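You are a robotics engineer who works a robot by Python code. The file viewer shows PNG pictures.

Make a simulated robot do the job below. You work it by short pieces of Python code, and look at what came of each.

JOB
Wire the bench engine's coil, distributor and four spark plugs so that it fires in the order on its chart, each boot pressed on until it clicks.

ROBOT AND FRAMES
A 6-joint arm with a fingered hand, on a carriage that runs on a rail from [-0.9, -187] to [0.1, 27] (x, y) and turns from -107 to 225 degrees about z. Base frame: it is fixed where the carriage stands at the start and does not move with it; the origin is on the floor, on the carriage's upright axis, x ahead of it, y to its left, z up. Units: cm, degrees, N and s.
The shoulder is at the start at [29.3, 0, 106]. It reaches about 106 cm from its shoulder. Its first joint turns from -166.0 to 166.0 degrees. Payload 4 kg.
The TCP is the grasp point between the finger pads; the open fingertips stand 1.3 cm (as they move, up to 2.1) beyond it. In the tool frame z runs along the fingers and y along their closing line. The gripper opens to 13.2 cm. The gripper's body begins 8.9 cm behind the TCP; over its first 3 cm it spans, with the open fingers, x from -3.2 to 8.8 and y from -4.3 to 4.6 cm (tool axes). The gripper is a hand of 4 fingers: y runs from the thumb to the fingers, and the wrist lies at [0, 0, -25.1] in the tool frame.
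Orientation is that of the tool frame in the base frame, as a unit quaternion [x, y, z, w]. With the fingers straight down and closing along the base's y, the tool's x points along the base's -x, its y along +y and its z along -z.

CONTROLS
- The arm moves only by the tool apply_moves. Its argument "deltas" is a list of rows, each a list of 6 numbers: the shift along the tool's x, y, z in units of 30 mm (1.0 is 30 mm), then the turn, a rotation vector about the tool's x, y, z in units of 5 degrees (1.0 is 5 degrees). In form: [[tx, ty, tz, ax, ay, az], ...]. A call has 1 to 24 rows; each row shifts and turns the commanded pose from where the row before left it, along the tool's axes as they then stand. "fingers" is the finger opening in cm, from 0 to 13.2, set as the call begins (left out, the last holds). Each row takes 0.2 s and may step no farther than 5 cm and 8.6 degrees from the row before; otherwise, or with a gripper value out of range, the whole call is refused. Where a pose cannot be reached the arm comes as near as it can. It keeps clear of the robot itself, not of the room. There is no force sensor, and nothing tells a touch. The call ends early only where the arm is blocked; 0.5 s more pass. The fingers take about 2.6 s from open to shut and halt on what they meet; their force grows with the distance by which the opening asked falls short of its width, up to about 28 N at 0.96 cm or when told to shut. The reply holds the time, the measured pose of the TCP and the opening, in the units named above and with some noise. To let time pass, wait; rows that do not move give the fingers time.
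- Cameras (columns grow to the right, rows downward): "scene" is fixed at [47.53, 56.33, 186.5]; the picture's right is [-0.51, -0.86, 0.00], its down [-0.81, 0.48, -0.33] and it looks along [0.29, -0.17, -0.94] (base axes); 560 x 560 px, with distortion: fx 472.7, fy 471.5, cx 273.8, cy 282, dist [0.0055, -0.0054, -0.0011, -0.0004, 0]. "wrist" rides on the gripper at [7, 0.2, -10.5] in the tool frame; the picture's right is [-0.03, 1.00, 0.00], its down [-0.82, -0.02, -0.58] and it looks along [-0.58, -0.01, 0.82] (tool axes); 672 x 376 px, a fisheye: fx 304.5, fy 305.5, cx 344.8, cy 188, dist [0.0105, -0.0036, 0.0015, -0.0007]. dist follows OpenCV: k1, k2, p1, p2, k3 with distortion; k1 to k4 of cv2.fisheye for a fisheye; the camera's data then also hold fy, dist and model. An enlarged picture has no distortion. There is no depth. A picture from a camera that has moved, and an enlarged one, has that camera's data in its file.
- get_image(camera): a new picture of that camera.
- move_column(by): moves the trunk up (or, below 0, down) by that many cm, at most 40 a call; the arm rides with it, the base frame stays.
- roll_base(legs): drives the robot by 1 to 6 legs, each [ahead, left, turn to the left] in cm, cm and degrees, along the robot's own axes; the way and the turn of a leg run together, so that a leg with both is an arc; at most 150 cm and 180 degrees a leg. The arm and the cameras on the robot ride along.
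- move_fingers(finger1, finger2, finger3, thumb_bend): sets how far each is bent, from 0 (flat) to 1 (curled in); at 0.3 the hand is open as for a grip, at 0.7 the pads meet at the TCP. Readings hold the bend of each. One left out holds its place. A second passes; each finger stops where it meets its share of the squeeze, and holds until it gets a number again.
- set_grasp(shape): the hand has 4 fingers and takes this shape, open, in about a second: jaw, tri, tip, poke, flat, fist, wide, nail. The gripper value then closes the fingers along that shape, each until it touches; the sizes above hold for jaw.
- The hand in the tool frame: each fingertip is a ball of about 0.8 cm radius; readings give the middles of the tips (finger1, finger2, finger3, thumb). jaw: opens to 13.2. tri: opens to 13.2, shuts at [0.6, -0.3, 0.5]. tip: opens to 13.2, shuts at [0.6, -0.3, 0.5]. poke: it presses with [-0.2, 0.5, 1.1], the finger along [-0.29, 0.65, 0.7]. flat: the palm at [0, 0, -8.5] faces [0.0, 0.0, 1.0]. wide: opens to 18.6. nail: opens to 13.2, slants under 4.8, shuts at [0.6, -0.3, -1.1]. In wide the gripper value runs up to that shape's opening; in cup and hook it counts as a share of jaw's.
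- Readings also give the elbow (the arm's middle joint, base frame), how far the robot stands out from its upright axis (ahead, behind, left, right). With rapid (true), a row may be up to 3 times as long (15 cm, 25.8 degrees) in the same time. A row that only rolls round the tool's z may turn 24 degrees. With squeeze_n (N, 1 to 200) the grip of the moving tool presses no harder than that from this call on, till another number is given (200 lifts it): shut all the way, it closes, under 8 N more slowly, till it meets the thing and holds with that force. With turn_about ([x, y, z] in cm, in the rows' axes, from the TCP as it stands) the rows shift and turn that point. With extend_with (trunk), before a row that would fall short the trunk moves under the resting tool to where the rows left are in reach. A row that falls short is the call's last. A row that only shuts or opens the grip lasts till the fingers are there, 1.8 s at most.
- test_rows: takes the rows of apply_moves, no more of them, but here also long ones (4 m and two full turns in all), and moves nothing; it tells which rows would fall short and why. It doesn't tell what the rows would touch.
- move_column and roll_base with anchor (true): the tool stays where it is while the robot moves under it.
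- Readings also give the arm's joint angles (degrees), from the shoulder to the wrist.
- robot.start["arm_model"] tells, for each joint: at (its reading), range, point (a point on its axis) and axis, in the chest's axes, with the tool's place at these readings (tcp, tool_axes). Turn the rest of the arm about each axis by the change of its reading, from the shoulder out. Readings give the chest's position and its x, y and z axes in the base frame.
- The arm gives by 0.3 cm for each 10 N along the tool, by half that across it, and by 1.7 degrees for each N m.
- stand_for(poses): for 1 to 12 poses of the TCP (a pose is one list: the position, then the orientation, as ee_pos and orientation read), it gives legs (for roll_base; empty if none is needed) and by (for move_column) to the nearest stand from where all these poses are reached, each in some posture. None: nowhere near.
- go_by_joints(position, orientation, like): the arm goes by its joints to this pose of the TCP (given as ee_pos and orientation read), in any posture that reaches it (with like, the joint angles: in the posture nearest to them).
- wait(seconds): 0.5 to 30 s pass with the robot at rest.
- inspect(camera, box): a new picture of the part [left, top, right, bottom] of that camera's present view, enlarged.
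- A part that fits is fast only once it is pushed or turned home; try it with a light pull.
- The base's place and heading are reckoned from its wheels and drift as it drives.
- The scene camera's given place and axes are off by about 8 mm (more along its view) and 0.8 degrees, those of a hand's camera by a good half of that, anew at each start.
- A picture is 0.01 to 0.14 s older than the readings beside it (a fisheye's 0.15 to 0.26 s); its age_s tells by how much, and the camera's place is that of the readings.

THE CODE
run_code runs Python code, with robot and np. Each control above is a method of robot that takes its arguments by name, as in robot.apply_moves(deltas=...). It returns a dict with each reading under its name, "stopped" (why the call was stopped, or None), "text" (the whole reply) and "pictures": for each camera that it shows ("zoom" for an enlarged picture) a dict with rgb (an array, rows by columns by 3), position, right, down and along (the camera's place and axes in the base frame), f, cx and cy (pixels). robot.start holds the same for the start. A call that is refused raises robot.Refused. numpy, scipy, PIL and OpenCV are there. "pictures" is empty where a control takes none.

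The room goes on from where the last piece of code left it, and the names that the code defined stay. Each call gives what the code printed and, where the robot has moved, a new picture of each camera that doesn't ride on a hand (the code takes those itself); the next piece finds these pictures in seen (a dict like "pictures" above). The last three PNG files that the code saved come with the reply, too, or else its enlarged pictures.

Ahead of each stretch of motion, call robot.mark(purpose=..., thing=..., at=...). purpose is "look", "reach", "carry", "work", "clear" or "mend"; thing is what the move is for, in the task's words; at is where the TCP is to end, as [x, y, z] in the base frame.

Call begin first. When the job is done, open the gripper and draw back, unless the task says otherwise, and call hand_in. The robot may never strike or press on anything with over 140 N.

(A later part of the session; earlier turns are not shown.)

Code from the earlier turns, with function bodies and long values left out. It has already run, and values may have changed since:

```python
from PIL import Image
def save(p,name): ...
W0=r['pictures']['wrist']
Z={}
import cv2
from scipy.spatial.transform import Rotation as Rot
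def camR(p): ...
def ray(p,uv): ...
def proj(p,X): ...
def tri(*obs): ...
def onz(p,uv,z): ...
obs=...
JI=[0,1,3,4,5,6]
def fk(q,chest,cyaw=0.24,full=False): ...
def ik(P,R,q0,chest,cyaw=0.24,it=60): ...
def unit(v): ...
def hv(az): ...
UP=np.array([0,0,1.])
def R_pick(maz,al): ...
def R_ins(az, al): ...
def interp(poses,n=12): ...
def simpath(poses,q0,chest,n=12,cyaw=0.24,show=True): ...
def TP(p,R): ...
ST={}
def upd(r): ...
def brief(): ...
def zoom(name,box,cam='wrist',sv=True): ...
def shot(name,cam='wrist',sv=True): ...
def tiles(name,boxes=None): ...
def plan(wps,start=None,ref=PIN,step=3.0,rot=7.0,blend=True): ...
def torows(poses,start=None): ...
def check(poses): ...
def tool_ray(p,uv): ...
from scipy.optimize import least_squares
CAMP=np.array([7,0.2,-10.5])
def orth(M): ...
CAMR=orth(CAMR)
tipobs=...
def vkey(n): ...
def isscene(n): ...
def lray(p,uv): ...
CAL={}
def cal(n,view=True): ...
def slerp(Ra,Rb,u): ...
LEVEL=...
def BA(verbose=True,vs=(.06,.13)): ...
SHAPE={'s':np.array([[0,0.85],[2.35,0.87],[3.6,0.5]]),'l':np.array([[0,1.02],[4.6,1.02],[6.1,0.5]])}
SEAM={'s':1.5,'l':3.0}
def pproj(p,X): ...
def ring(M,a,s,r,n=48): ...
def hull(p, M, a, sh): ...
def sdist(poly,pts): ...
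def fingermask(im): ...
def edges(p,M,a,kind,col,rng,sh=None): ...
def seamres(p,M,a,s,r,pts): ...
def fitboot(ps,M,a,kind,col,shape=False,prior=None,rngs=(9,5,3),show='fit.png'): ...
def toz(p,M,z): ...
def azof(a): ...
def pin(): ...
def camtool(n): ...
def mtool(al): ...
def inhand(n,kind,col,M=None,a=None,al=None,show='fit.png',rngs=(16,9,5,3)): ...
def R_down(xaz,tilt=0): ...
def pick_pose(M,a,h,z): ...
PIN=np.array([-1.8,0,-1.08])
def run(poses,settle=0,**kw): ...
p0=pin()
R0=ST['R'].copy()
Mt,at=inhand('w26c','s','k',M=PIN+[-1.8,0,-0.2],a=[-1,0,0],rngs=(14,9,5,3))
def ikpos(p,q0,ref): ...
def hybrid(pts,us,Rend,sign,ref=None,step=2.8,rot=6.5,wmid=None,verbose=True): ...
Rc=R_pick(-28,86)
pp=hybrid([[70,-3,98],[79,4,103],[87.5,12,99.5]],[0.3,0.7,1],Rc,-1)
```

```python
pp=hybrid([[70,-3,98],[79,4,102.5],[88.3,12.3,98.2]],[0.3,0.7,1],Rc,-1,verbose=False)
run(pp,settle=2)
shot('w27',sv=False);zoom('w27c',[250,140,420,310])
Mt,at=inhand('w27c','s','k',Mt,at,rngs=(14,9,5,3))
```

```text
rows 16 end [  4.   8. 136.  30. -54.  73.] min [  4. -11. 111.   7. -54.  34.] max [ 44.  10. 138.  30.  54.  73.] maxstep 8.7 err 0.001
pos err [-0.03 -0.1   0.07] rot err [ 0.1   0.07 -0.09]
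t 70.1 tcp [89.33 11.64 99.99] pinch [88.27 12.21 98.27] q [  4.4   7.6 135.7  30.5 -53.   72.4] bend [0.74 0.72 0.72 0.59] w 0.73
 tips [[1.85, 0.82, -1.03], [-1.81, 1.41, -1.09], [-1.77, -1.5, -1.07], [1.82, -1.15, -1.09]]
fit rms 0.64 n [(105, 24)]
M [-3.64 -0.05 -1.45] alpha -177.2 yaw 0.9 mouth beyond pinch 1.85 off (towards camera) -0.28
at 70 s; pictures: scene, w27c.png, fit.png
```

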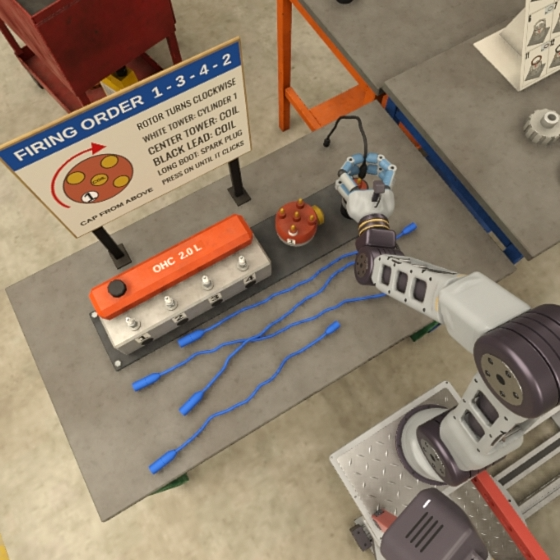

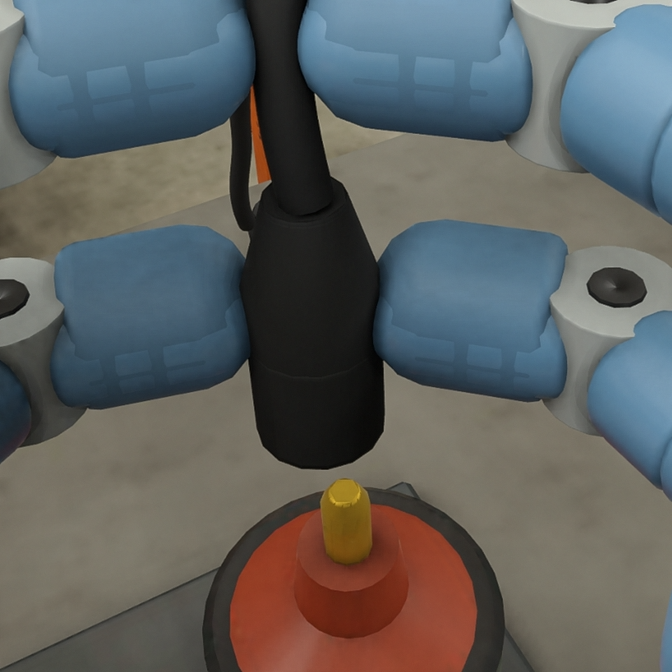

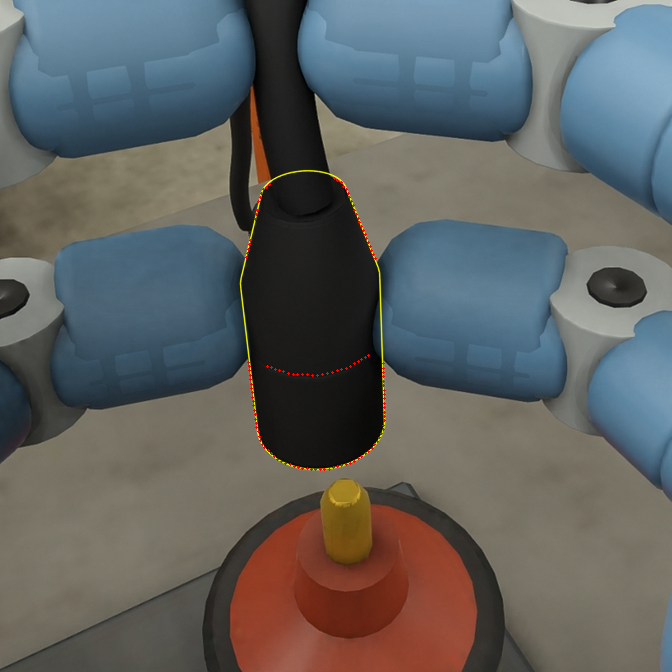

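```python
shot('w27');zoom('w27t',[305,235,375,305]);zoom('s27',[335,150,395,210],'scene')
```

```text
at 70 s; pictures: w27.png, w27t.png, s27.png
```

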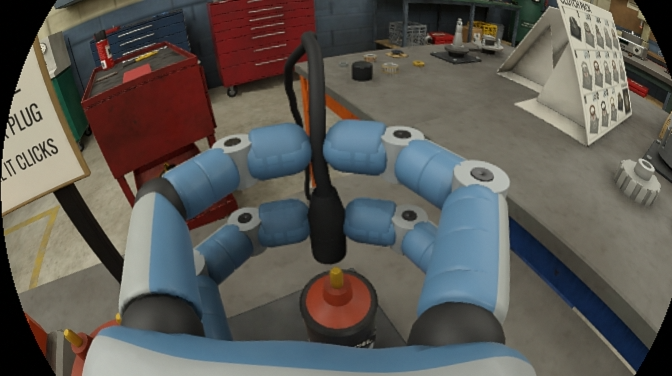

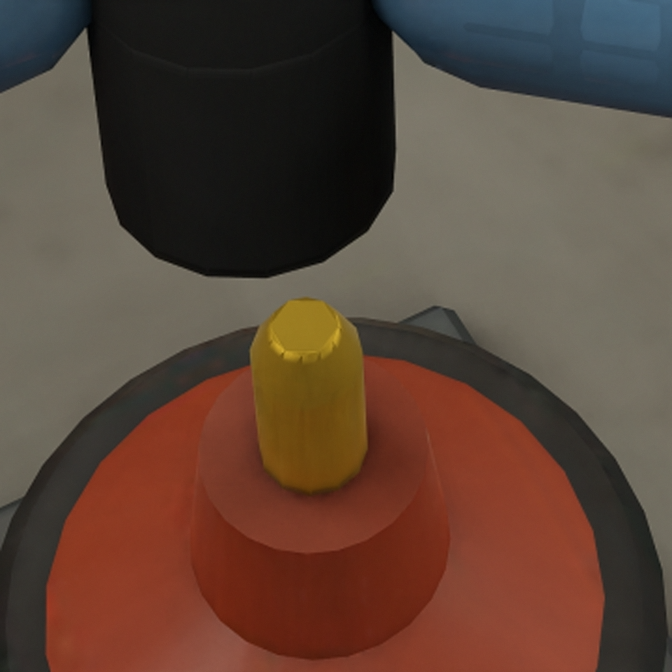

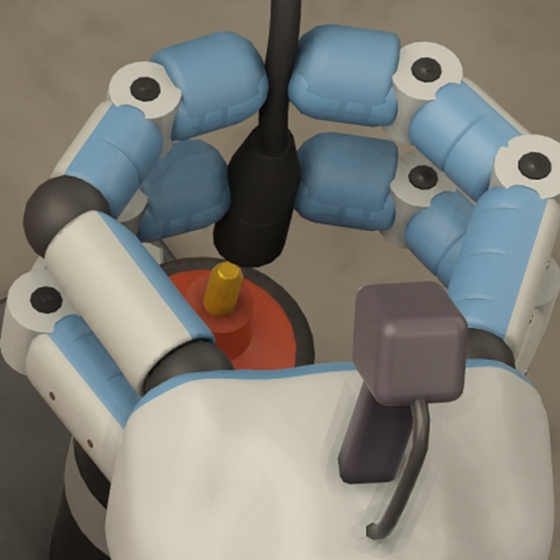

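```python
zoom('w27u',[55,305,135,375])
obs['coil']+= [('w27t',(305,325)),('s27',(229,271))]
import inspect as _i
STALE={vkey(n):s for n,s in (('w8a',0.25),('w3c',0.15),('w4c',0.15),('w5c',0.15),('w2a',0.1))}
def BA(verbose=True,vs=(.06,.13)):
    names=list(obs);keys=sorted({vkey(n) for v in obs.values() for n,_ in v if not isscene(n)})
    O=[(i,n,lray(Z[n],uv)) for i,k in enumerate(names) for n,uv in obs[k]]
    T=[(lray(Z[n],uv),np.array(X)) for n,uv,X in tipobs]
    X0=np.array([CAL['X'][k] if k in CAL['X'] else tri(*[(cal(n),uv) for n,uv in obs[k]])[0] for k in names])
    nv=len(keys);k0=tuple(np.round(W0['position'],2))
    pi=np.array([o[0] for o in O]);D=np.array([o[2] for o in O]);sc=np.array([isscene(o[1]) for o in O])
    vi=np.array([0 if isscene(o[1]) else keys.index(vkey(o[1])) for o in O])
    C0=np.array([Z[o[1]]['position'] for o in O]);R0=np.array([orth(camR(Z[o[1]])) for o in O])
    sg=np.array([max(1.2/Z[o[1]]['f'],0.0004) for o in O])
    LV=[([names.index(k) for k in g],s) for g,s in LEVEL]
    pv=np.array([[.25,.25,.1,.13,.13,.15] if k==k0 else ([STALE[k]]*3+[STALE[k]*2.5]*3 if k in STALE else [vs[0]]*3+[vs[1]]*3) for k in keys])
    def res(x,ret=False):
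        m=x[:6];s=x[6:12];v=x[12:12+6*nv].reshape(nv,6);X=x[12+6*nv:].reshape(-1,3)
        e=np.where(sc[:,None],s,m)
        Rm=Rot.from_rotvec(np.radians(e[:,3:])).as_matrix()
        vv=np.where(sc[:,None],0,v[vi]);Rv=Rot.from_rotvec(np.radians(vv[:,3:])).as_matrix()
        C=C0+np.einsum('nij,nj->ni',R0,e[:,:3])+vv[:,:3];R=Rv@R0@Rm
        c=np.einsum('nji,nj->ni',R,X[pi]-C);dist=np.linalg.norm(c,axis=1);c/=dist[:,None]
        r=(c-D)/np.hypot(sg,0.02/dist)[:,None]
        Rc=CAMR@Rot.from_rotvec(np.radians(m[3:])).as_matrix();Cc=CAMP+CAMR@m[:3]
        rt=np.array([(unit(Rc.T@(Xt-Cc))-d)*13/0.1 for d,Xt in T])
        if ret: return np.linalg.norm(c-D,axis=1)*dist,rt*0.1
        lv=np.concatenate([(X[g,2]-X[g,2].mean())/s_ for g,s_ in LV])
        return np.r_[r.ravel(),np.ravel(rt),lv,m/[.5,.5,.9,.5,.5,.5],s/[1,1,1.6,.8,.8,.8],(v/pv).ravel()]
    x0=np.r_[CAL['m'],CAL['s'],np.ravel([CAL['v'].get(k,np.zeros(6)) for k in keys]),X0.ravel()]
    sol=least_squares(res,x0,loss='soft_l1',f_scale=2)
    x=sol.x;cov=np.linalg.inv(sol.jac.T@sol.jac);sd=np.sqrt(np.diag(cov))
    CAL.update(m=x[:6],s=x[6:12],v=dict(zip(keys,x[12:12+6*nv].reshape(nv,6))),X=dict(zip(names,x[12+6*nv:].reshape(-1,3))),sd=dict(zip(names,sd[12+6*nv:].reshape(-1,3))))
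    print('mount',x[:6],'sd',sd[:6]);print('scene',x[6:12],'cost',round(sol.cost,1))
    if verbose:
        for k in keys:print(np.array(k),CAL['v'][k])
        e,rt=res(x,True);print(rt)
        for i,k in enumerate(names):
            if verbose==2 or k in ('coil','ctr','t1','t2','t3','t4','p1','p2','p3','p4','blk_end','A_end','bolt1'):print(k,CAL['X'][k],CAL['sd'][k],e[pi==i])
LEVEL=[l for l in LEVEL if l[0][0] not in('A_neck','A_end')]+[(['A_end','B_end','C_end','D_end','blk_end','A_neck','B_neck','C_neck','D_neck','blk_neck'],0.25)]
print(pproj(cal('w27u'),[CAL['X'][k] for k in('t3','t4')]))
```

```text
[[270.28  96.79]
 [460.85  19.82]]
at 70 s; pictures: w27u.png
```

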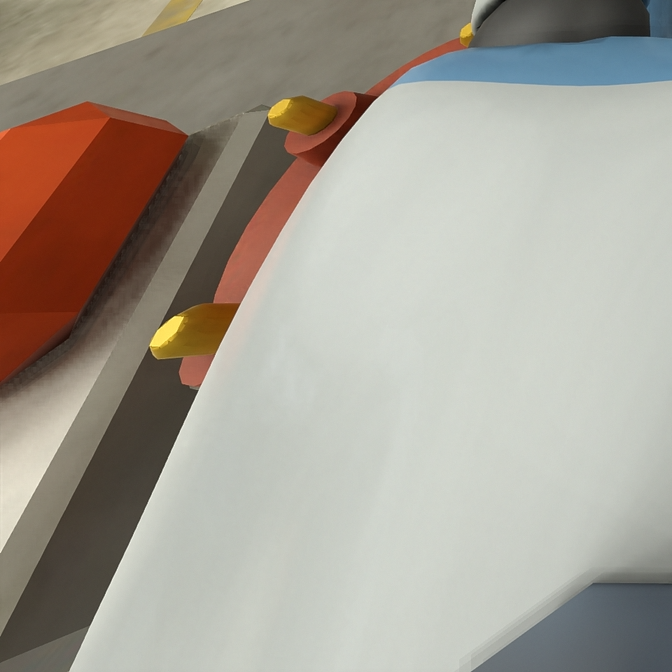

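```python
obs['t3'].append(('w27u',(279,110)));obs['t4'].append(('w27u',(466,33)));obs['t1'].append(('w27u',(167,334)))
BA()
Mt,at=inhand('w27c','s','k',Mt,at,rngs=(5,3),show=None)
pw=cal('w27c');Mw,aw=fitboot([pw],ST['P']+ST['R']@Mt,ST['R']@at,'s','k',rngs=(9,5,3),show=None)
ps=cal('s27');m0=ray(ps,(249,238));m0=m0[0]+m0[1]*np.linalg.norm(Mw-m0[0])
Ms,as_=fitboot([ps],m0,aw,'s','k',rngs=(6,4,3),prior=lambda m,a:np.r_[(a-aw)*60,(np.linalg.norm(m-ps['position'])-np.linalg.norm(m0-ps['position']))*20])
print('wrist fit',Mw,aw)
print('mouth tri',tri((pw,pproj(pw,Mw)[0]),(ps,pproj(ps,Ms)[0])))
print('tip tri',tri((cal('w27t'),(305,325)),(ps,(229,271))))
```

```text
mount [ 0.62  0.33 -0.65  0.1   0.25  0.04] sd [0.07 0.07 0.15 0.17 0.14 0.17]
scene [ 0.01 -1.01  0.61 -0.07 -1.19  0.55] cost 33.6
[ 45.69  11.73 125.55] [-0.1   0.12 -0.   -0.03 -0.02 -0.03]
[ 45.76  37.84 125.72] [-0.01 -0.01 -0.02 -0.08  0.02 -0.  ]
[ 45.82  37.76 107.58] [-0.05  0.01  0.01  0.03  0.07  0.09]
[ 67.17  12.8  103.34] [-0.07  0.11  0.05  0.29  0.18  0.04]
[67.27 11.12 92.19] [ 0.04 -0.04 -0.   -0.05 -0.06  0.02]
[67.35 10.89 95.13] [ 0.04 -0.03  0.26 -0.31 -0.13 -0.16]
[ 73.1   27.08 103.59] [-0.41 -0.46 -0.02 -0.83  0.56  0.47]
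[ 80.38  16.04 107.77] [ 0.05  0.01 -0.02  0.04 -0.04 -0.06]
[[ 0.1  -0.    0.02]
 [-0.01 -0.01  0.  ]
 [ 0.03  0.1   0.03]
 [ 0.08  0.09  0.01]]
coil [89.21 11.59 93.  ] [0.15 0.09 0.17] [0.08 0.02 0.01 0.01 0.01 0.03]
ctr [89.32 28.1  93.01] [0.14 0.08 0.15] [0.02 0.07 0.01 0.02]
t2 [86.89 25.72 93.02] [0.13 0.08 0.15] [0.02 0.03 0.   0.  ]
t4 [91.67 25.7  93.02] [0.14 0.08 0.15] [0.02 0.03 0.01 0.   0.08]
t3 [91.71 30.5  93.02] [0.14 0.09 0.15] [0.01 0.04 0.01 0.01]
t1 [86.93 30.53 93.02] [0.13 0.08 0.15] [0.01 0.01 0.01 0.03]
p1 [87.06 70.72 91.97] [0.21 0.16 0.18] [0.   0.11 0.04]
p2 [87.04 61.72 91.97] [0.19 0.14 0.18] [0.   0.08 0.04]
p3 [86.98 52.64 91.97] [0.17 0.11 0.17] [0.03 0.02 0.03 0.01]
p4 [86.92 43.63 91.97] [0.16 0.1  0.17] [0.06 0.01 0.02]
A_end [65.75 30.82 78.96] [0.13 0.09 0.2 ] [0.03 0.03 0.05 0.03]
blk_end [67.42  4.82 78.89] [0.12 0.11 0.21] [0.14 0.   0.01 0.01 0.  ]
bolt1 [83.49  6.9  78.79] [0.16 0.11 0.21] [0.03 0.02]
fit rms 0.88 n [(63, 22)]
M [-3.95 -0.09 -1.25] alpha -173.0 yaw 0.8 mouth beyond pinch 2.15 off (towards camera) 0.09
fit rms 1.07 n [(71, 24)]
fit rms 1.1 n [(59, 18)]
wrist fit [88.06 12.36 96.02] [-0.26  0.12 -0.96]
mouth tri (array([88.34, 12.17, 95.8 ]), array([0.15, 0.15]))
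tip tri (array([89.17, 11.61, 93.05]), array([0.02, 0.02]))
at 70 s; pictures: fit.png
```

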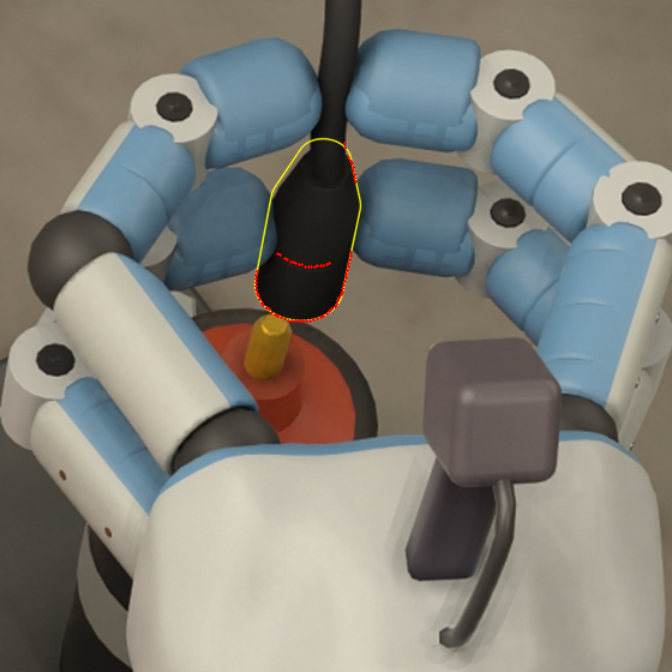

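```python
ZS=78.85
for nme,(e_,n_) in {'w22c':((371,343),(327,183)),'w15c':((310,150),(341,421))}.items():
    p=cal(nme);e=onz(p,e_,ZS);n=onz(p,n_,ZS)
    M,a=fitboot([p],e,e-n,'s','k',rngs=(14,9,5,3),show=None)
    M,a=fitboot([p],toz(p,M,ZS),a,'s','k',shape=True,prior=lambda m,a:np.array([(m[2]-ZS)*300,a[2]*100]),rngs=(7,4,3),show=None);print(M,a,SHAPE['s'].ravel(),SEAM)
Mt,at=inhand('w26c','s','k',M=PIN+[-1.9,0,0],a=[-1,0,0],rngs=(20,14,9,5,3),show=None)
Mt,at=inhand('w27c','s','k',Mt,at,rngs=(14,9,5,3),show='fit2.png')
pw=cal('w27c');pt=camtool('w27c');Rw=camR(pw)@camR(pt).T;Mw=pw['position']+Rw@(Mt-pt['position']);aw=Rw@at
ps=cal('s27');m0=ray(ps,(249,238));m0=m0[0]+m0[1]*np.linalg.norm(Mw-m0[0])
Ms,as_=fitboot([ps],m0,aw,'s','k',rngs=(8,6,4,3),prior=lambda m,a:np.r_[(a-aw)*60,(np.linalg.norm(m-ps['position'])-np.linalg.norm(m0-ps['position']))*20])
print('wrist fit',Mw,aw,as_)
print('mouth tri',tri((pw,pproj(pw,Mw)[0]),(ps,pproj(ps,Ms)[0])))
```

```text
fit rms 0.25 n [(155, 27)]
fit rms 0.19 n [(153, 27)]
[64.35 -5.71 78.85] [-0.98 -0.18 -0.  ] [0.   0.83 2.34 0.84 3.53 0.49] {'s': np.float64(1.5430782977850053), 'l': 3.0}
fit rms 0.44 n [(150, 29)]
fit rms 0.24 n [(151, 29)]
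[66.98 -7.92 78.85] [-0.52 -0.85  0.02] [0.   0.83 2.4  0.83 3.53 0.5 ] {'s': np.float64(1.5559070015112308), 'l': 3.0}
fit rms 0.47 n [(108, 24)]
M [-3.73 -0.11 -1.12] alpha -179.6 yaw 0.1 mouth beyond pinch 1.93 off (towards camera) -0.03
fit rms 0.68 n [(106, 24)]
M [-3.82 -0.12 -1.11] alpha -176.8 yaw 0.2 mouth beyond pinch 2.01 off (towards camera) 0.08
fit rms 0.73 n [(76, 18)]
wrist fit [88.17 12.31 96.29] [-0.11  0.06 -0.99] [-0.11  0.08 -0.99]
mouth tri (array([88.24, 12.27, 96.21]), array([0.02, 0.02]))
at 70 s; pictures: fit2.png, fit.png
```

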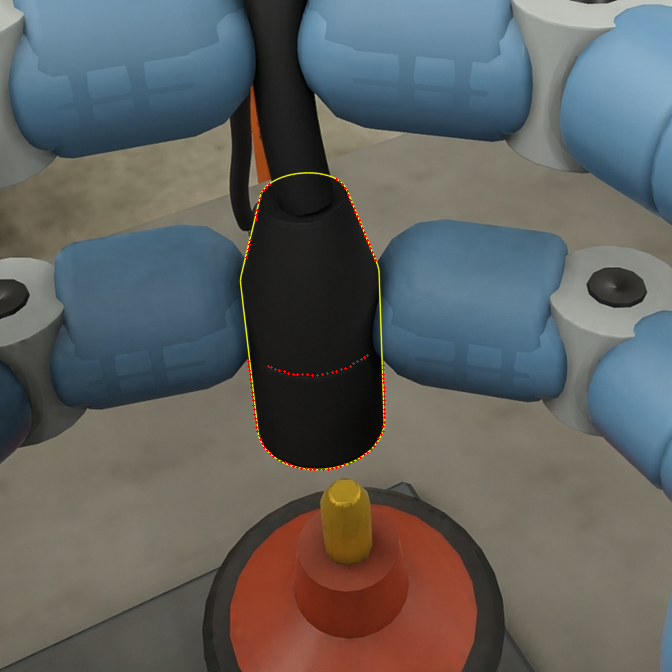

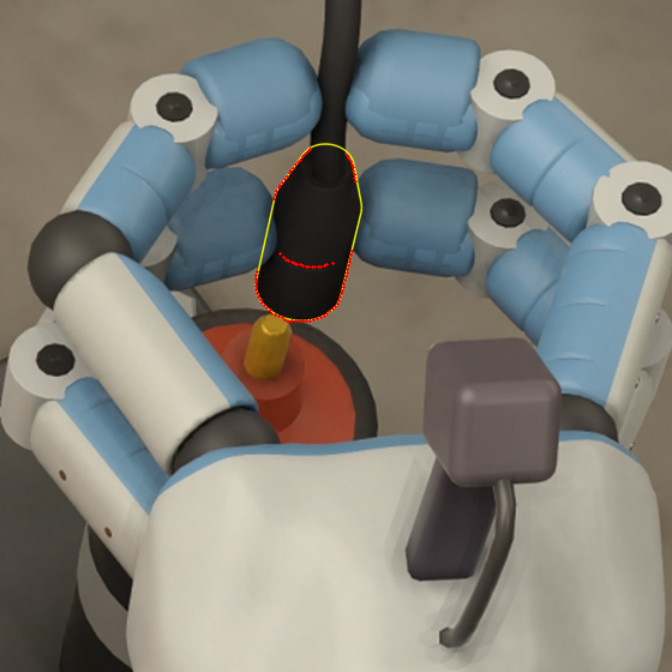

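```python
tipC=np.array([89.18,11.6,93.04])
o,d=ray(cal('w27t'),(316,456));t=((tipC-o)[:2]@d[:2])/(d[:2]@d[:2]);print('tower top',o+d*t)
Mt=ST['R'].T@(np.array([88.21,12.29,96.25])-ST['P']);print(Mt)
def upright(R,at,share=1.0):
    a=R@at;rv=np.cross(a,-UP);return Rot.from_rotvec(unit(rv)*np.arcsin(np.linalg.norm(rv))*share).as_matrix()@R
Ri=upright(ST['R'],at,0.8)
run(plan([(tipC+[0,0,1.8],Ri),(tipC+[0,0,0.5],Ri)],ref=Mt,step=0.9,rot=3),settle=2)
def boot2(nw,ns,Mt,at,kind,col,rngs=(12,7,4,3)):
    Mt,at=inhand(nw,kind,col,Mt,at,rngs=rngs,show='fit2.png')
    pw=cal(nw);pt=camtool(nw);Rw=camR(pw)@camR(pt).T;Mw=pw['position']+Rw@(Mt-pt['position']);aw=Rw@at
    print('mouth (wrist)',Mw,'axis',aw)
    if ns:
        ps=cal(ns);d0=np.linalg.norm(Mw-ps['position'])
        Ms,as_=fitboot([ps],Mw,aw,kind,col,rngs=(10,6,4,3),prior=lambda m,a:np.r_[(a-aw)*60,(np.linalg.norm(m-ps['position'])-d0)*20])
        print('mouth tri',*tri((pw,pproj(pw,Mw)[0]),(ps,pproj(ps,Ms)[0])))
    return Mt,at,Mw,aw
def zoomat(name,X,half,cam='wrist',sv=True):
    pf=cal(robot.get_image(camera=cam)['pictures'][cam]);u,v=proj(pf,X)[0];H,W=pf['rgb'].shape[:2]
    u=np.clip(u,half,W-half);v=np.clip(v,half,H-half)
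    return zoom(name,[u-half,v-half,u+half,v+half],cam,sv)
zoom('w28c',[260,160,400,300],sv=False);zoomat('s28',tipC+[0,0,1.5],24,'scene',sv=False)
Mt,at,Mw,aw=boot2('w28c','s28',Mt,at,'s','k')
print(pproj(cal('w28c'),[tipC,tipC-[0,0,1.65]]),pproj(cal('s28'),[tipC,tipC-[0,0,1.65]])*1.2)
```

```text
tower top [89.17 11.59 91.43]
[-3.82 -0.04 -1.02]
rows 4 end [  5.  15. 138.  25. -67.  79.] min [  4.   8. 136.  25. -67.  72.] max [  5.  15. 138.  30. -53.  79.] maxstep 5.0 err 0.0
pos err [-0.08 -0.12 -0.05] rot err [ 0.12 -0.44  0.09]
t 71.7 tcp [89.88 11.   97.34] pinch [88.99 11.49 95.5 ] q [  5.3  15.  137.6  25.2 -66.8  79.2] bend [0.74 0.72 0.72 0.59] w 0.73
 tips [[1.85, 0.82, -1.03], [-1.81, 1.41, -1.09], [-1.77, -1.5, -1.07], [1.82, -1.15, -1.09]]
fit rms 0.74 n [(107, 24)]
M [-3.81 -0.11 -1.11] alpha -177.0 yaw 0.2 mouth beyond pinch 2.01 off (towards camera) 0.07
mouth (wrist) [89.22 11.59 93.53] axis [-0.01  0.01 -1.  ]
fit rms 1.0 n [(84, 17)]
mouth tri [88.91 11.74 93.85] [0.02 0.02]
[[344.48 459.01]
 [353.04 560.54]] [[315.76 391.72]
 [300.82 446.07]]
at 72 s; pictures: scene, fit2.png, fit.png
```

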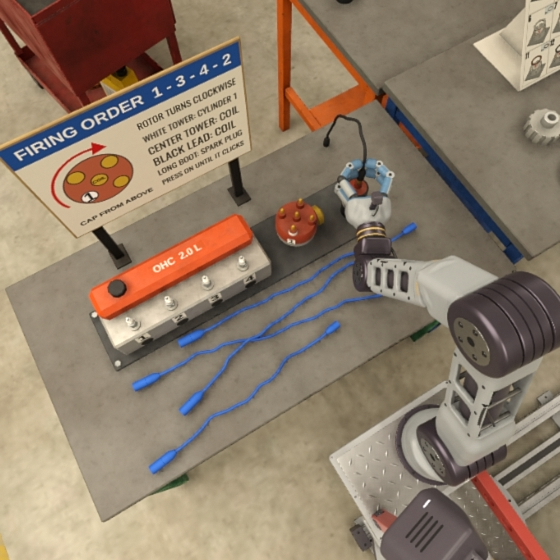

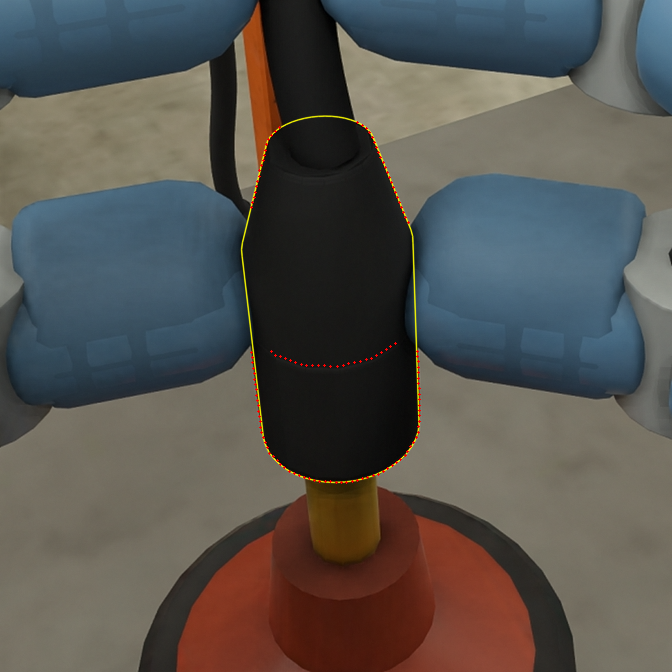

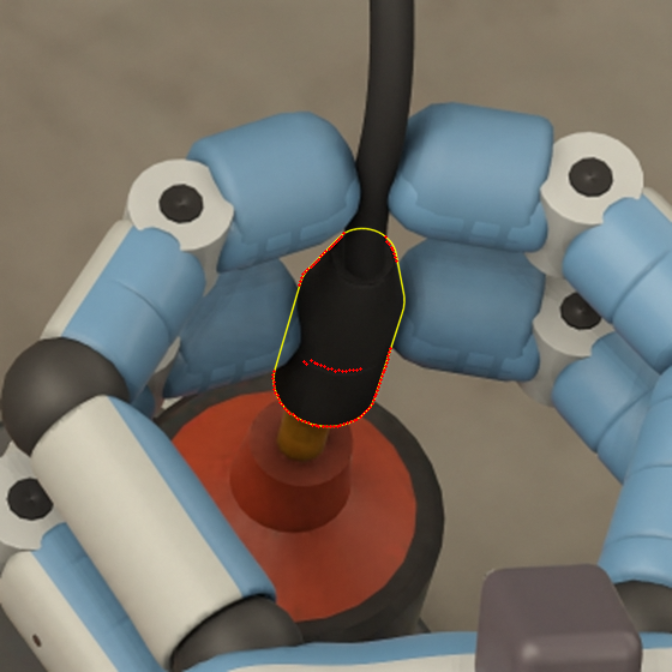

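```python
tw=onz(cal('w28c'),(346,542),91.43);print('wrist: tower',tw,'offset',tw-Mw)
ts=onz(cal('s28'),(299/1.2,441/1.2),91.43);ms=toz(cal('s28'),np.array([88.91,11.74,93.85]),Mw[2]);print('scene',ts,ms,ts-ms)
off=((tw-Mw)+(ts-ms))/2*[1,1,0]
m0=ST['P']+ST['R']@Mt;Ri=ST['R'].copy()
robot.mark(purpose='work',thing='press black boot on the coil',at=list(map(float,ST['P']+[0,0,-2.3])))
run(plan([(m0+off+[0,0,-0.25],Ri),(m0+off+[0,0,-1.5],Ri)],ref=Mt,step=0.4,blend=False),settle=2)
zoom('w29c',[260,160,400,300],sv=False)
Mt1,at1,Mw,aw=boot2('w29c',None,Mt,at,'s','k')
```

```text
wrist: tower [89.43 11.57 91.43] offset [ 0.2  -0.03 -2.1 ]
scene [89.26 11.59 91.43] [89.05 11.59 93.53] [ 0.21  0.   -2.1 ]
rows 4 end [  5.  17. 138.  25. -69.  81.] min [  5.  15. 138.  25. -69.  79.] max [  5.  17. 138.  25. -67.  81.] maxstep 0.8 err 0.0
pos err [0.04 0.16 0.24] rot err [0. 0. 0.]
t 73.2 tcp [90.13 11.15 96.08] pinch [89.24 11.64 94.24] q [  5.1  16.9 137.7  24.9 -68.8  80.1] bend [0.75 0.72 0.72 0.59] w 0.74
 tips [[1.85, 0.82, -1.03], [-1.81, 1.41, -1.09], [-1.85, -1.32, -1.19], [1.81, -1.18, -0.98]]
fit rms 0.72 n [(105, 24)]
M [-3.74 -0.09 -1.2 ] alpha -176.3 yaw 0.1 mouth beyond pinch 1.94 off (towards camera) 0.00
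mouth (wrist) [89.24 11.65 92.3 ] axis [-0.02  0.02 -1.  ]
at 73 s; pictures: scene, fit2.png
```

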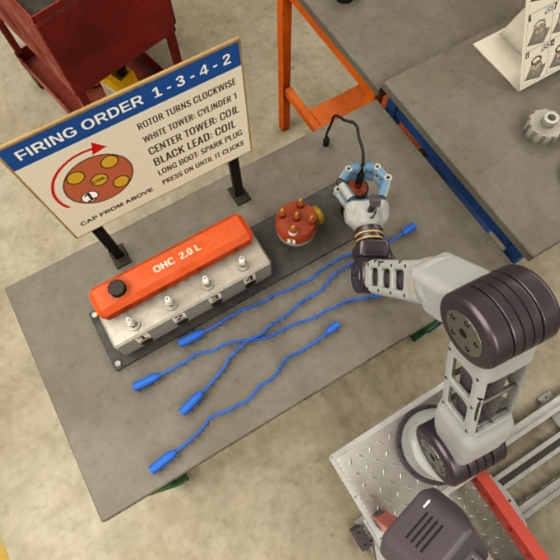

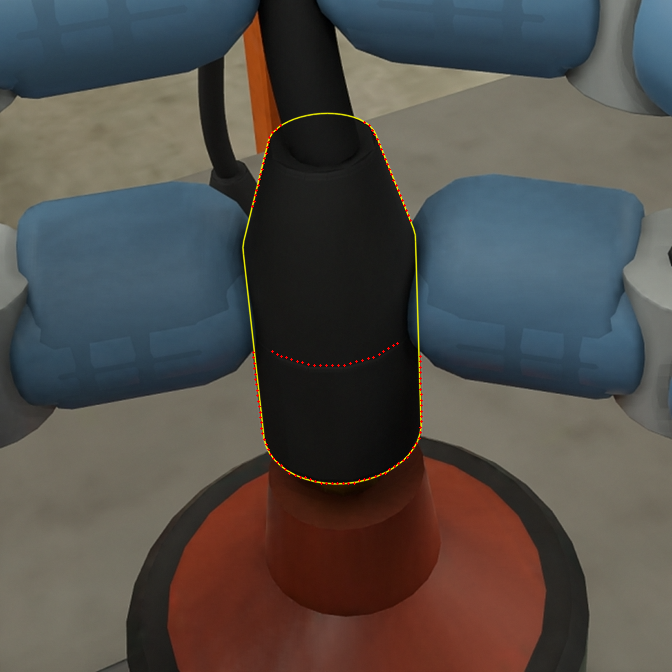

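```python
m0=ST['P']+ST['R']@Mt;Ri=ST['R'].copy()
upd(robot.apply_moves(deltas=[[0]*6]*2,fingers=0.0,squeeze_n=18));brief()
run(plan([(m0+[0,0,-0.95],Ri)],ref=Mt,step=0.25,blend=False),settle=2)
zoom('w30c',[260,160,400,300],sv=False)
Mt1,at1,Mw,aw=boot2('w30c',None,Mt1,at1,'s','k')
zoomat('s30',tipC+[0,0,0],24,'scene')
```

```text
t 74.1 tcp [90.15 11.13 96.1 ] pinch [89.26 11.62 94.27] q [  5.2  17.  137.6  24.9 -68.8  80.1] bend [0.75 0.73 0.73 0.59] w 0.73
 tips [[1.77, 0.74, -1.13], [-1.78, 1.36, -1.14], [-1.76, -1.33, -1.18], [1.84, -1.08, -1.16]]
rows 4 end [  5.  19. 138.  25. -71.  81.] min [  5.  17. 138.  25. -71.  80.] max [  5.  19. 138.  25. -69.  81.] maxstep 0.5 err 0.001
pos err [-0.01 -0.03  0.28] rot err [-0.    0.    0.16]
t 75.5 tcp [90.12 11.12 95.41] pinch [89.23 11.61 93.57] q [  5.2  18.  137.8  24.7 -69.8  80.6] bend [0.75 0.73 0.73 0.59] w 0.74
 tips [[1.77, 0.74, -1.13], [-1.78, 1.36, -1.14], [-1.76, -1.33, -1.18], [1.84, -1.08, -1.16]]
fit rms 0.67 n [(99, 25)]
M [-3.7  -0.08 -1.34] alpha -174.0 yaw -0.2 mouth beyond pinch 1.92 off (towards camera) -0.06
mouth (wrist) [89.21 11.81 91.57] axis [-0.06  0.04 -1.  ]
at 76 s; pictures: scene, fit2.png, s30.png
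```

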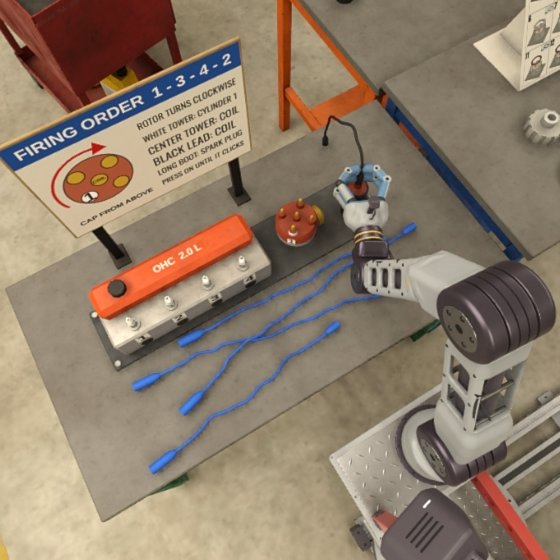

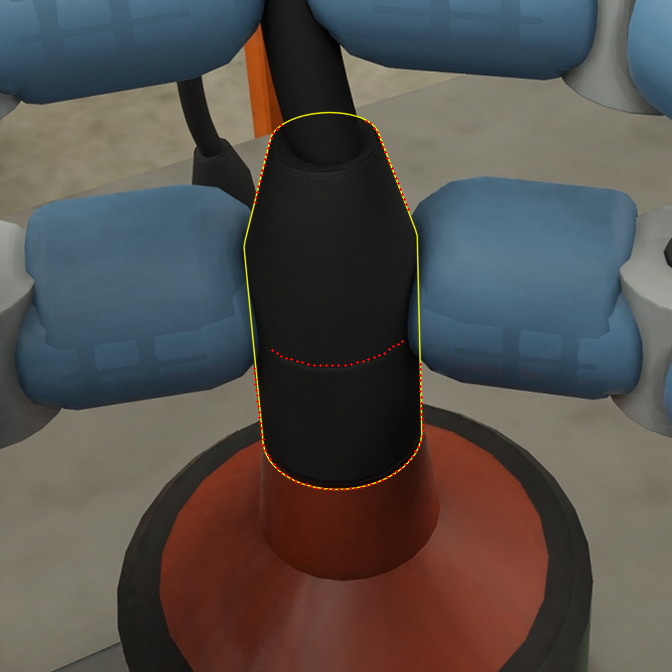

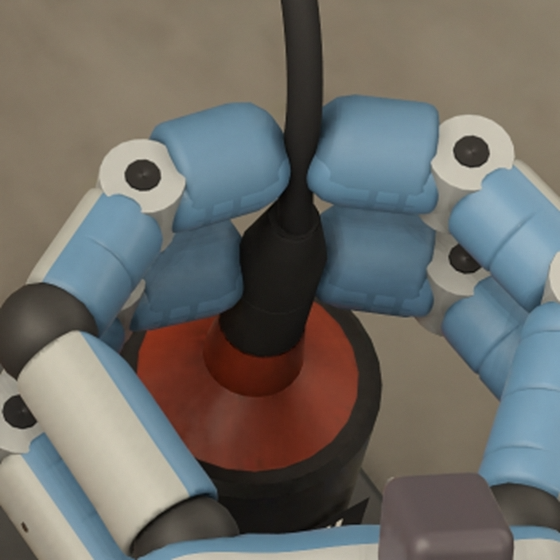

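```python
def nudge(d,n=2,settle=2,**kw):
    row=list(map(float,ST['R'].T@np.array(d,float)/3/n))+[0.,0.,0.]
    p0=ST['P'].copy();r=upd(robot.apply_moves(deltas=[row]*n+[[0.]*6]*settle,**kw));print('moved',ST['P']-p0);brief();return r
nudge([0,0,-0.4])
zoom('w31c',[260,160,400,300],sv=False)
Mt1,at1,Mw,aw=boot2('w31c',None,Mt1,at1,'s','k')
zoomat('s31',tipC+[0,0,0],24,'scene')
```

```text
moved [-0.03 -0.05 -0.15]
t 76.5 tcp [90.09 11.07 95.26] pinch [89.2  11.56 93.42] q [  5.1  18.4 137.7  24.8 -70.4  80.7] bend [0.75 0.72 0.73 0.59] w 0.74
 tips [[1.77, 0.74, -1.13], [-1.78, 1.36, -1.14], [-1.76, -1.33, -1.18], [1.84, -1.08, -1.16]]
fit rms 0.71 n [(98, 25)]
M [-3.57 -0.05 -1.3 ] alpha -175.6 yaw 0.6 mouth beyond pinch 1.79 off (towards camera) -0.09
mouth (wrist) [89.17 11.8  91.64] axis [-0.03  0.02 -1.  ]
at 77 s; pictures: scene, fit2.png, s31.png
```

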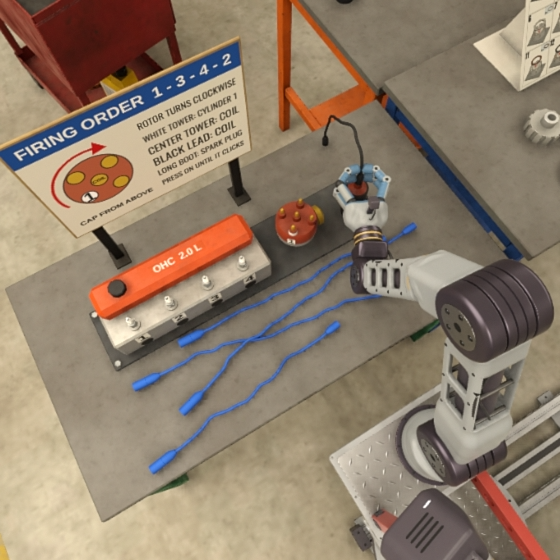

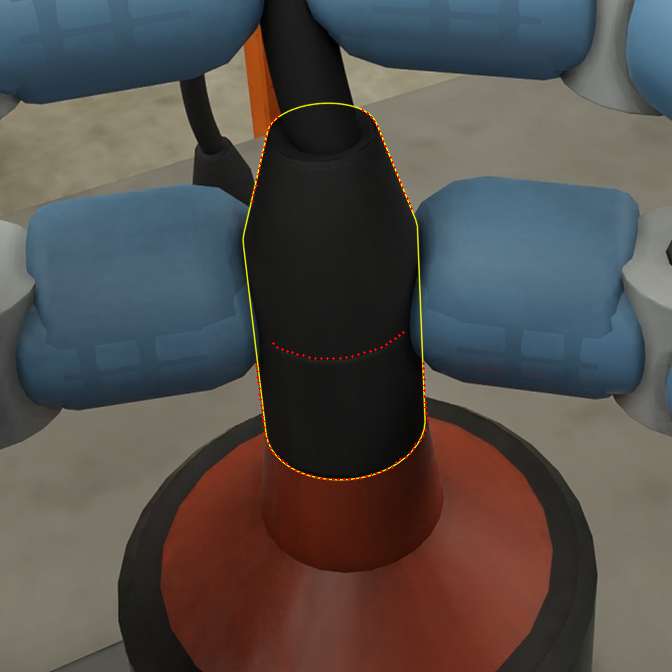

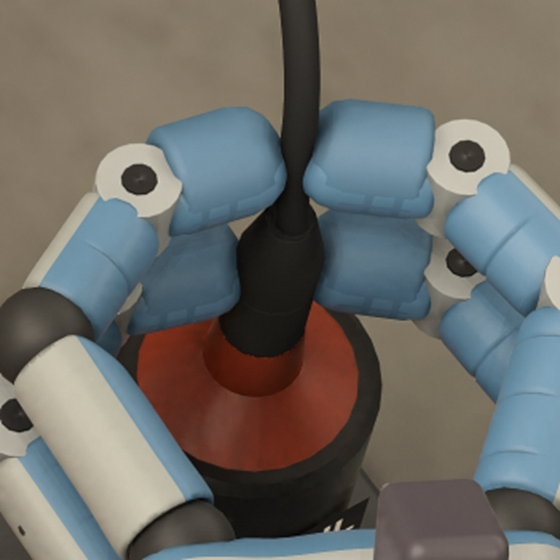

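```python
robot.mark(purpose='work',thing='light pull on the coil boot',at=list(map(float,ST['P']+[0,0,0.8])))
nudge([0,0,0.7],n=2,settle=0)
nudge([0,0,0.8],n=3,fingers=0.0,squeeze_n=4)
zoom('w32c',[260,160,400,300],sv=False)
Mt1,at1,Mw,aw=boot2('w32c',None,Mt1,at1,'s','k',rngs=(25,12,7,4))
zoomat('s32',tipC+[0,0,0],24,'scene')
```

```text
moved [0.12 0.06 0.15]
t 77.3 tcp [90.21 11.13 95.41] pinch [89.32 11.62 93.57] q [  5.1  18.  137.7  24.9 -69.7  80.4] bend [0.75 0.72 0.73 0.59] w 0.73
 tips [[1.77, 0.74, -1.13], [-1.82, 1.41, -1.23], [-1.76, -1.22, -1.22], [1.84, -1.08, -1.16]]
moved [-0.18 -0.08  0.31]
t 78.8 tcp [90.03 11.05 95.72] pinch [89.14 11.54 93.88] q [  5.   17.4 137.8  24.9 -69.4  80.3] bend [0.75 0.72 0.72 0.59] w 0.68
 tips [[1.8, 0.77, -1.0], [-1.8, 1.44, -1.07], [-1.78, -1.31, -1.16], [1.78, -1.12, -1.09]]
fit rms 0.71 n [(107, 25)]
M [-3.99  0.02 -1.3 ] alpha -173.3 yaw 1.5 mouth beyond pinch 2.20 off (towards camera) 0.04
mouth (wrist) [89.02 11.67 91.65] axis [-0.08  0.02 -1.  ]
at 79 s; pictures: scene, fit2.png, s32.png
```

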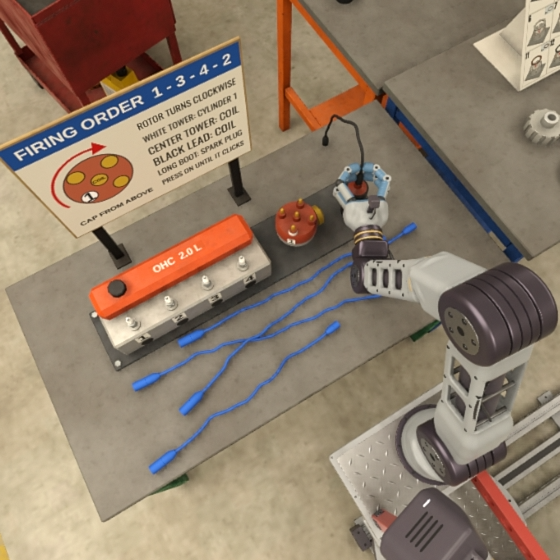

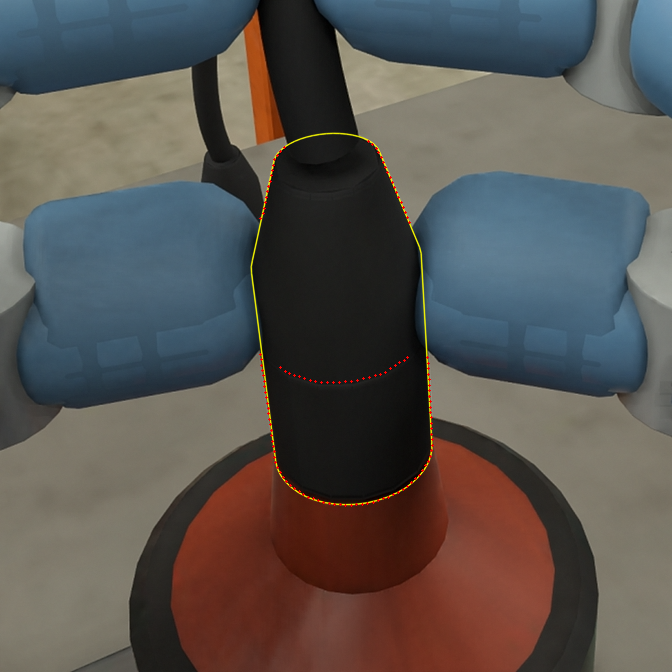

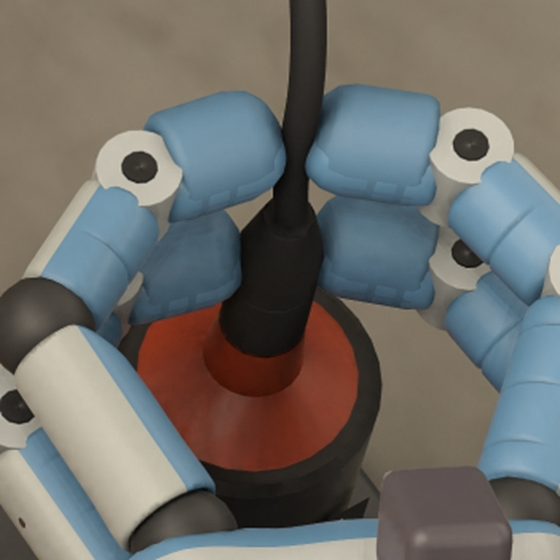

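```python
robot.mark(purpose='clear',thing='black boot on the coil',at=list(map(float,ST['P']-ST['R'][:,2]*6)))
upd(robot.apply_moves(deltas=[[0]*6],fingers=3.2,squeeze_n=8));brief()
run(plan([(pin()-ST['R'][:,2]*6+[0,0,0.5],ST['R'])],ref=PIN,step=2),settle=1)
shot('w33');zoom('s33',[290,100,420,230],'scene')
def ortho(p,z=78.4,x0=52,x1=116,y0=-16,y1=98,s=9,name='ortho.png',marks=()):
    xs=np.arange(x1,x0,-1/s);ys=np.arange(y1,y0,-1/s);Y,X=np.meshgrid(ys,xs)
    uv=proj(p,np.stack([X.ravel(),Y.ravel(),np.full(X.size,z)],1)).astype(np.float32)
    im=cv2.remap(p['rgb'],uv[:,0].reshape(X.shape),uv[:,1].reshape(X.shape),cv2.INTER_CUBIC).copy()
    for x in range(int(np.ceil(x0/10))*10,int(x1),10):
        r_=int((x1-x)*s);im[r_,::3]=255;cv2.putText(im,str(x),(2,r_-2),0,0.45,(255,255,0),1)
    for y in range(int(np.ceil(y0/10))*10,int(y1),10):
        c_=int((y1-y)*s);im[::3,c_]=255;cv2.putText(im,str(y),(c_+2,im.shape[0]-4),0,0.45,(255,255,0),1)
    for m in marks:cv2.circle(im,(int((y1-m[1])*s),int((x1-m[0])*s)),4,(0,255,0),1)
    Image.fromarray(im).save(name)
ortho(cal('s0'),marks=[CAL['X'][k] for k in('coil','ctr','t1','t2','t3','t4','p1','p2','p3','p4')])
```

```text
t 80.0 tcp [90.18 11.16 95.92] pinch [89.29 11.65 94.08] q [  5.   17.1 137.6  25.1 -68.9  80.1] bend [0.65 0.65 0.65 0.49] w 3.1
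 tips [[1.8, 2.37, -1.12], [-1.72, 2.38, -1.08], [-1.75, -2.36, -1.08], [1.84, -2.44, -1.1]]
rows 4 end [  1.  12. 146.  29. -73.  80.] min [  1.  12. 138.  25. -73.  80.] max [  5.  17. 146.  29. -69.  80.] maxstep 2.3 err 0.0
Traceback (most recent call last):
  File "code61", line 4, in <module>
    run(plan([(pin()-ST['R'][:,2]*6+[0,0,0.5],ST['R'])],ref=PIN,step=2),settle=1)
    ~~~^^^^^^^^^^^^^^^^^^^^^^^^^^^^^^^^^^^^^^^^^^^^^^^^^^^^^^^^^^^^^^^^^^^^^^^^^^
  File "code49", line 3, in run
    assert check(poses),'joint limits'
           ~~~~~^^^^^^^
AssertionError: joint limits
at 80 s; pictures: scene
```

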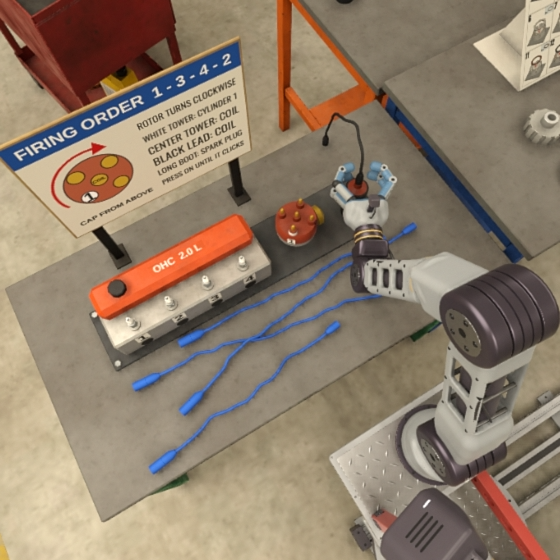

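```python
run(plan([(pin()-ST['R'][:,2]*2.5+[0,0,0.3],R_pick(-28,86)),(pin()-ST['R'][:,2]*6+[0,0,2.5],R_pick(-26,72))],ref=PIN,step=2,rot=5),settle=1)
shot('w33');zoom('s33',[290,100,420,230],'scene')
def ortho(p,z=78.4,x0=52,x1=116,y0=-16,y1=98,s=9,name='ortho.png',marks=()):
    xs=np.arange(x1,x0,-1/s);ys=np.arange(y1,y0,-1/s);Y,X=np.meshgrid(ys,xs)
    uv=proj(p,np.stack([X.ravel(),Y.ravel(),np.full(X.size,z)],1)).astype(np.float32)
    im=cv2.remap(p['rgb'],uv[:,0].reshape(X.shape),uv[:,1].reshape(X.shape),cv2.INTER_CUBIC).copy()
    for x in range(int(np.ceil(x0/10))*10,int(x1),10):
        r_=int((x1-x)*s);im[r_,::3]=255;cv2.putText(im,str(x),(2,r_-2),0,0.45,(255,255,0),1)
    for y in range(int(np.ceil(y0/10))*10,int(y1),10):
        c_=int((y1-y)*s);im[::3,c_]=255;cv2.putText(im,str(y),(c_+2,im.shape[0]-4),0,0.45,(255,255,0),1)
    for m in marks:cv2.circle(im,(int((y1-m[1])*s),int((x1-m[0])*s)),4,(0,255,0),1)
    Image.fromarray(im).save(name)
TERM=lambda:[CAL['X'][k] for k in('coil','ctr','t1','t2','t3','t4','p1','p2','p3','p4')]
ortho(cal('s0'),marks=TERM())
```

```text
rows 5 end [  3.  -1. 138.  40. -35.  63.] min [  3.  -1. 138.  25. -69.  63.] max [  5.  17. 140.  40. -35.  80.] maxstep 7.4 err 0.001
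pos err [ 0.11 -0.09  0.31] rot err [ 0.02  0.11 -0.14]
t 81.5 tcp [85.53 13.68 98.06] pinch [84.11 14.38 96.68] q [  3.3  -0.8 137.7  41.4 -34.5  61.6] bend [0.65 0.65 0.65 0.49] w 3.1
 tips [[1.8, 2.37, -1.12], [-1.72, 2.38, -1.08], [-1.75, -2.36, -1.08], [1.84, -2.44, -1.1]]
at 82 s; pictures: scene, w33.png, s33.png, ortho.png
```

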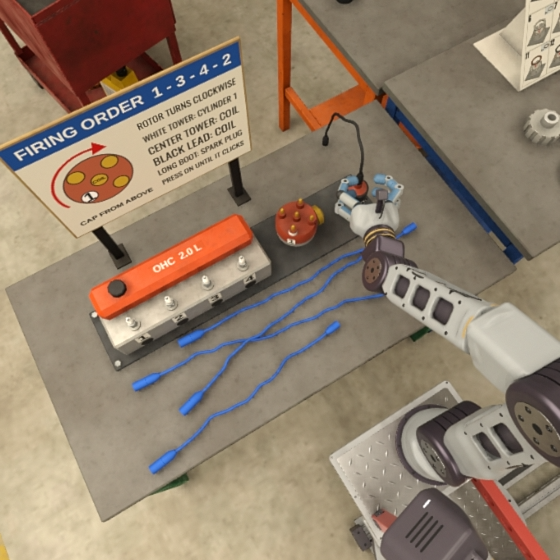

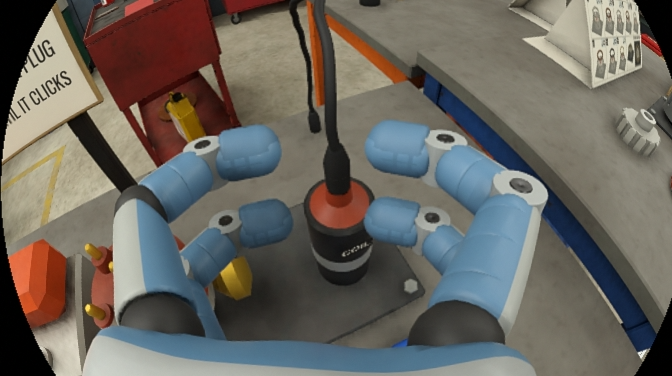

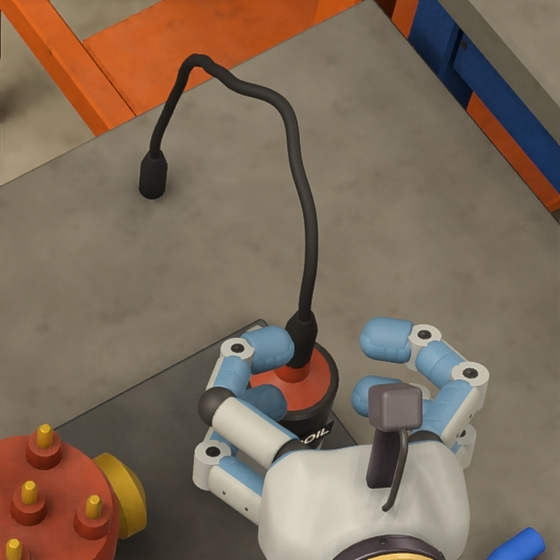

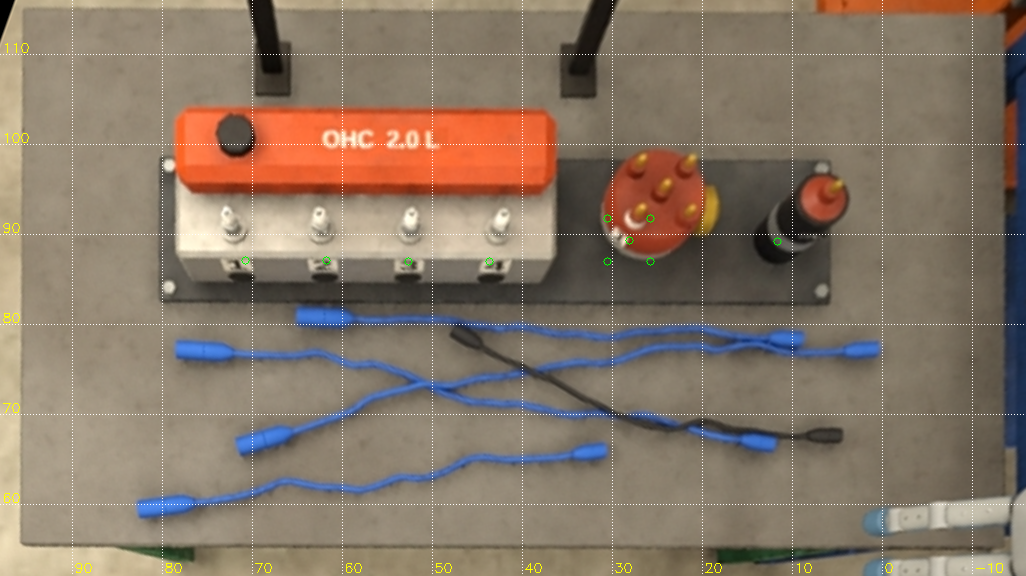

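```python
zoom('w33a',[270,0,410,140]);zoom('w33b',[290,95,345,150]);zoom('s33b',[310,125,345,160],'scene')
```

```text
at 82 s; pictures: w33a.png, w33b.png, s33b.png
```

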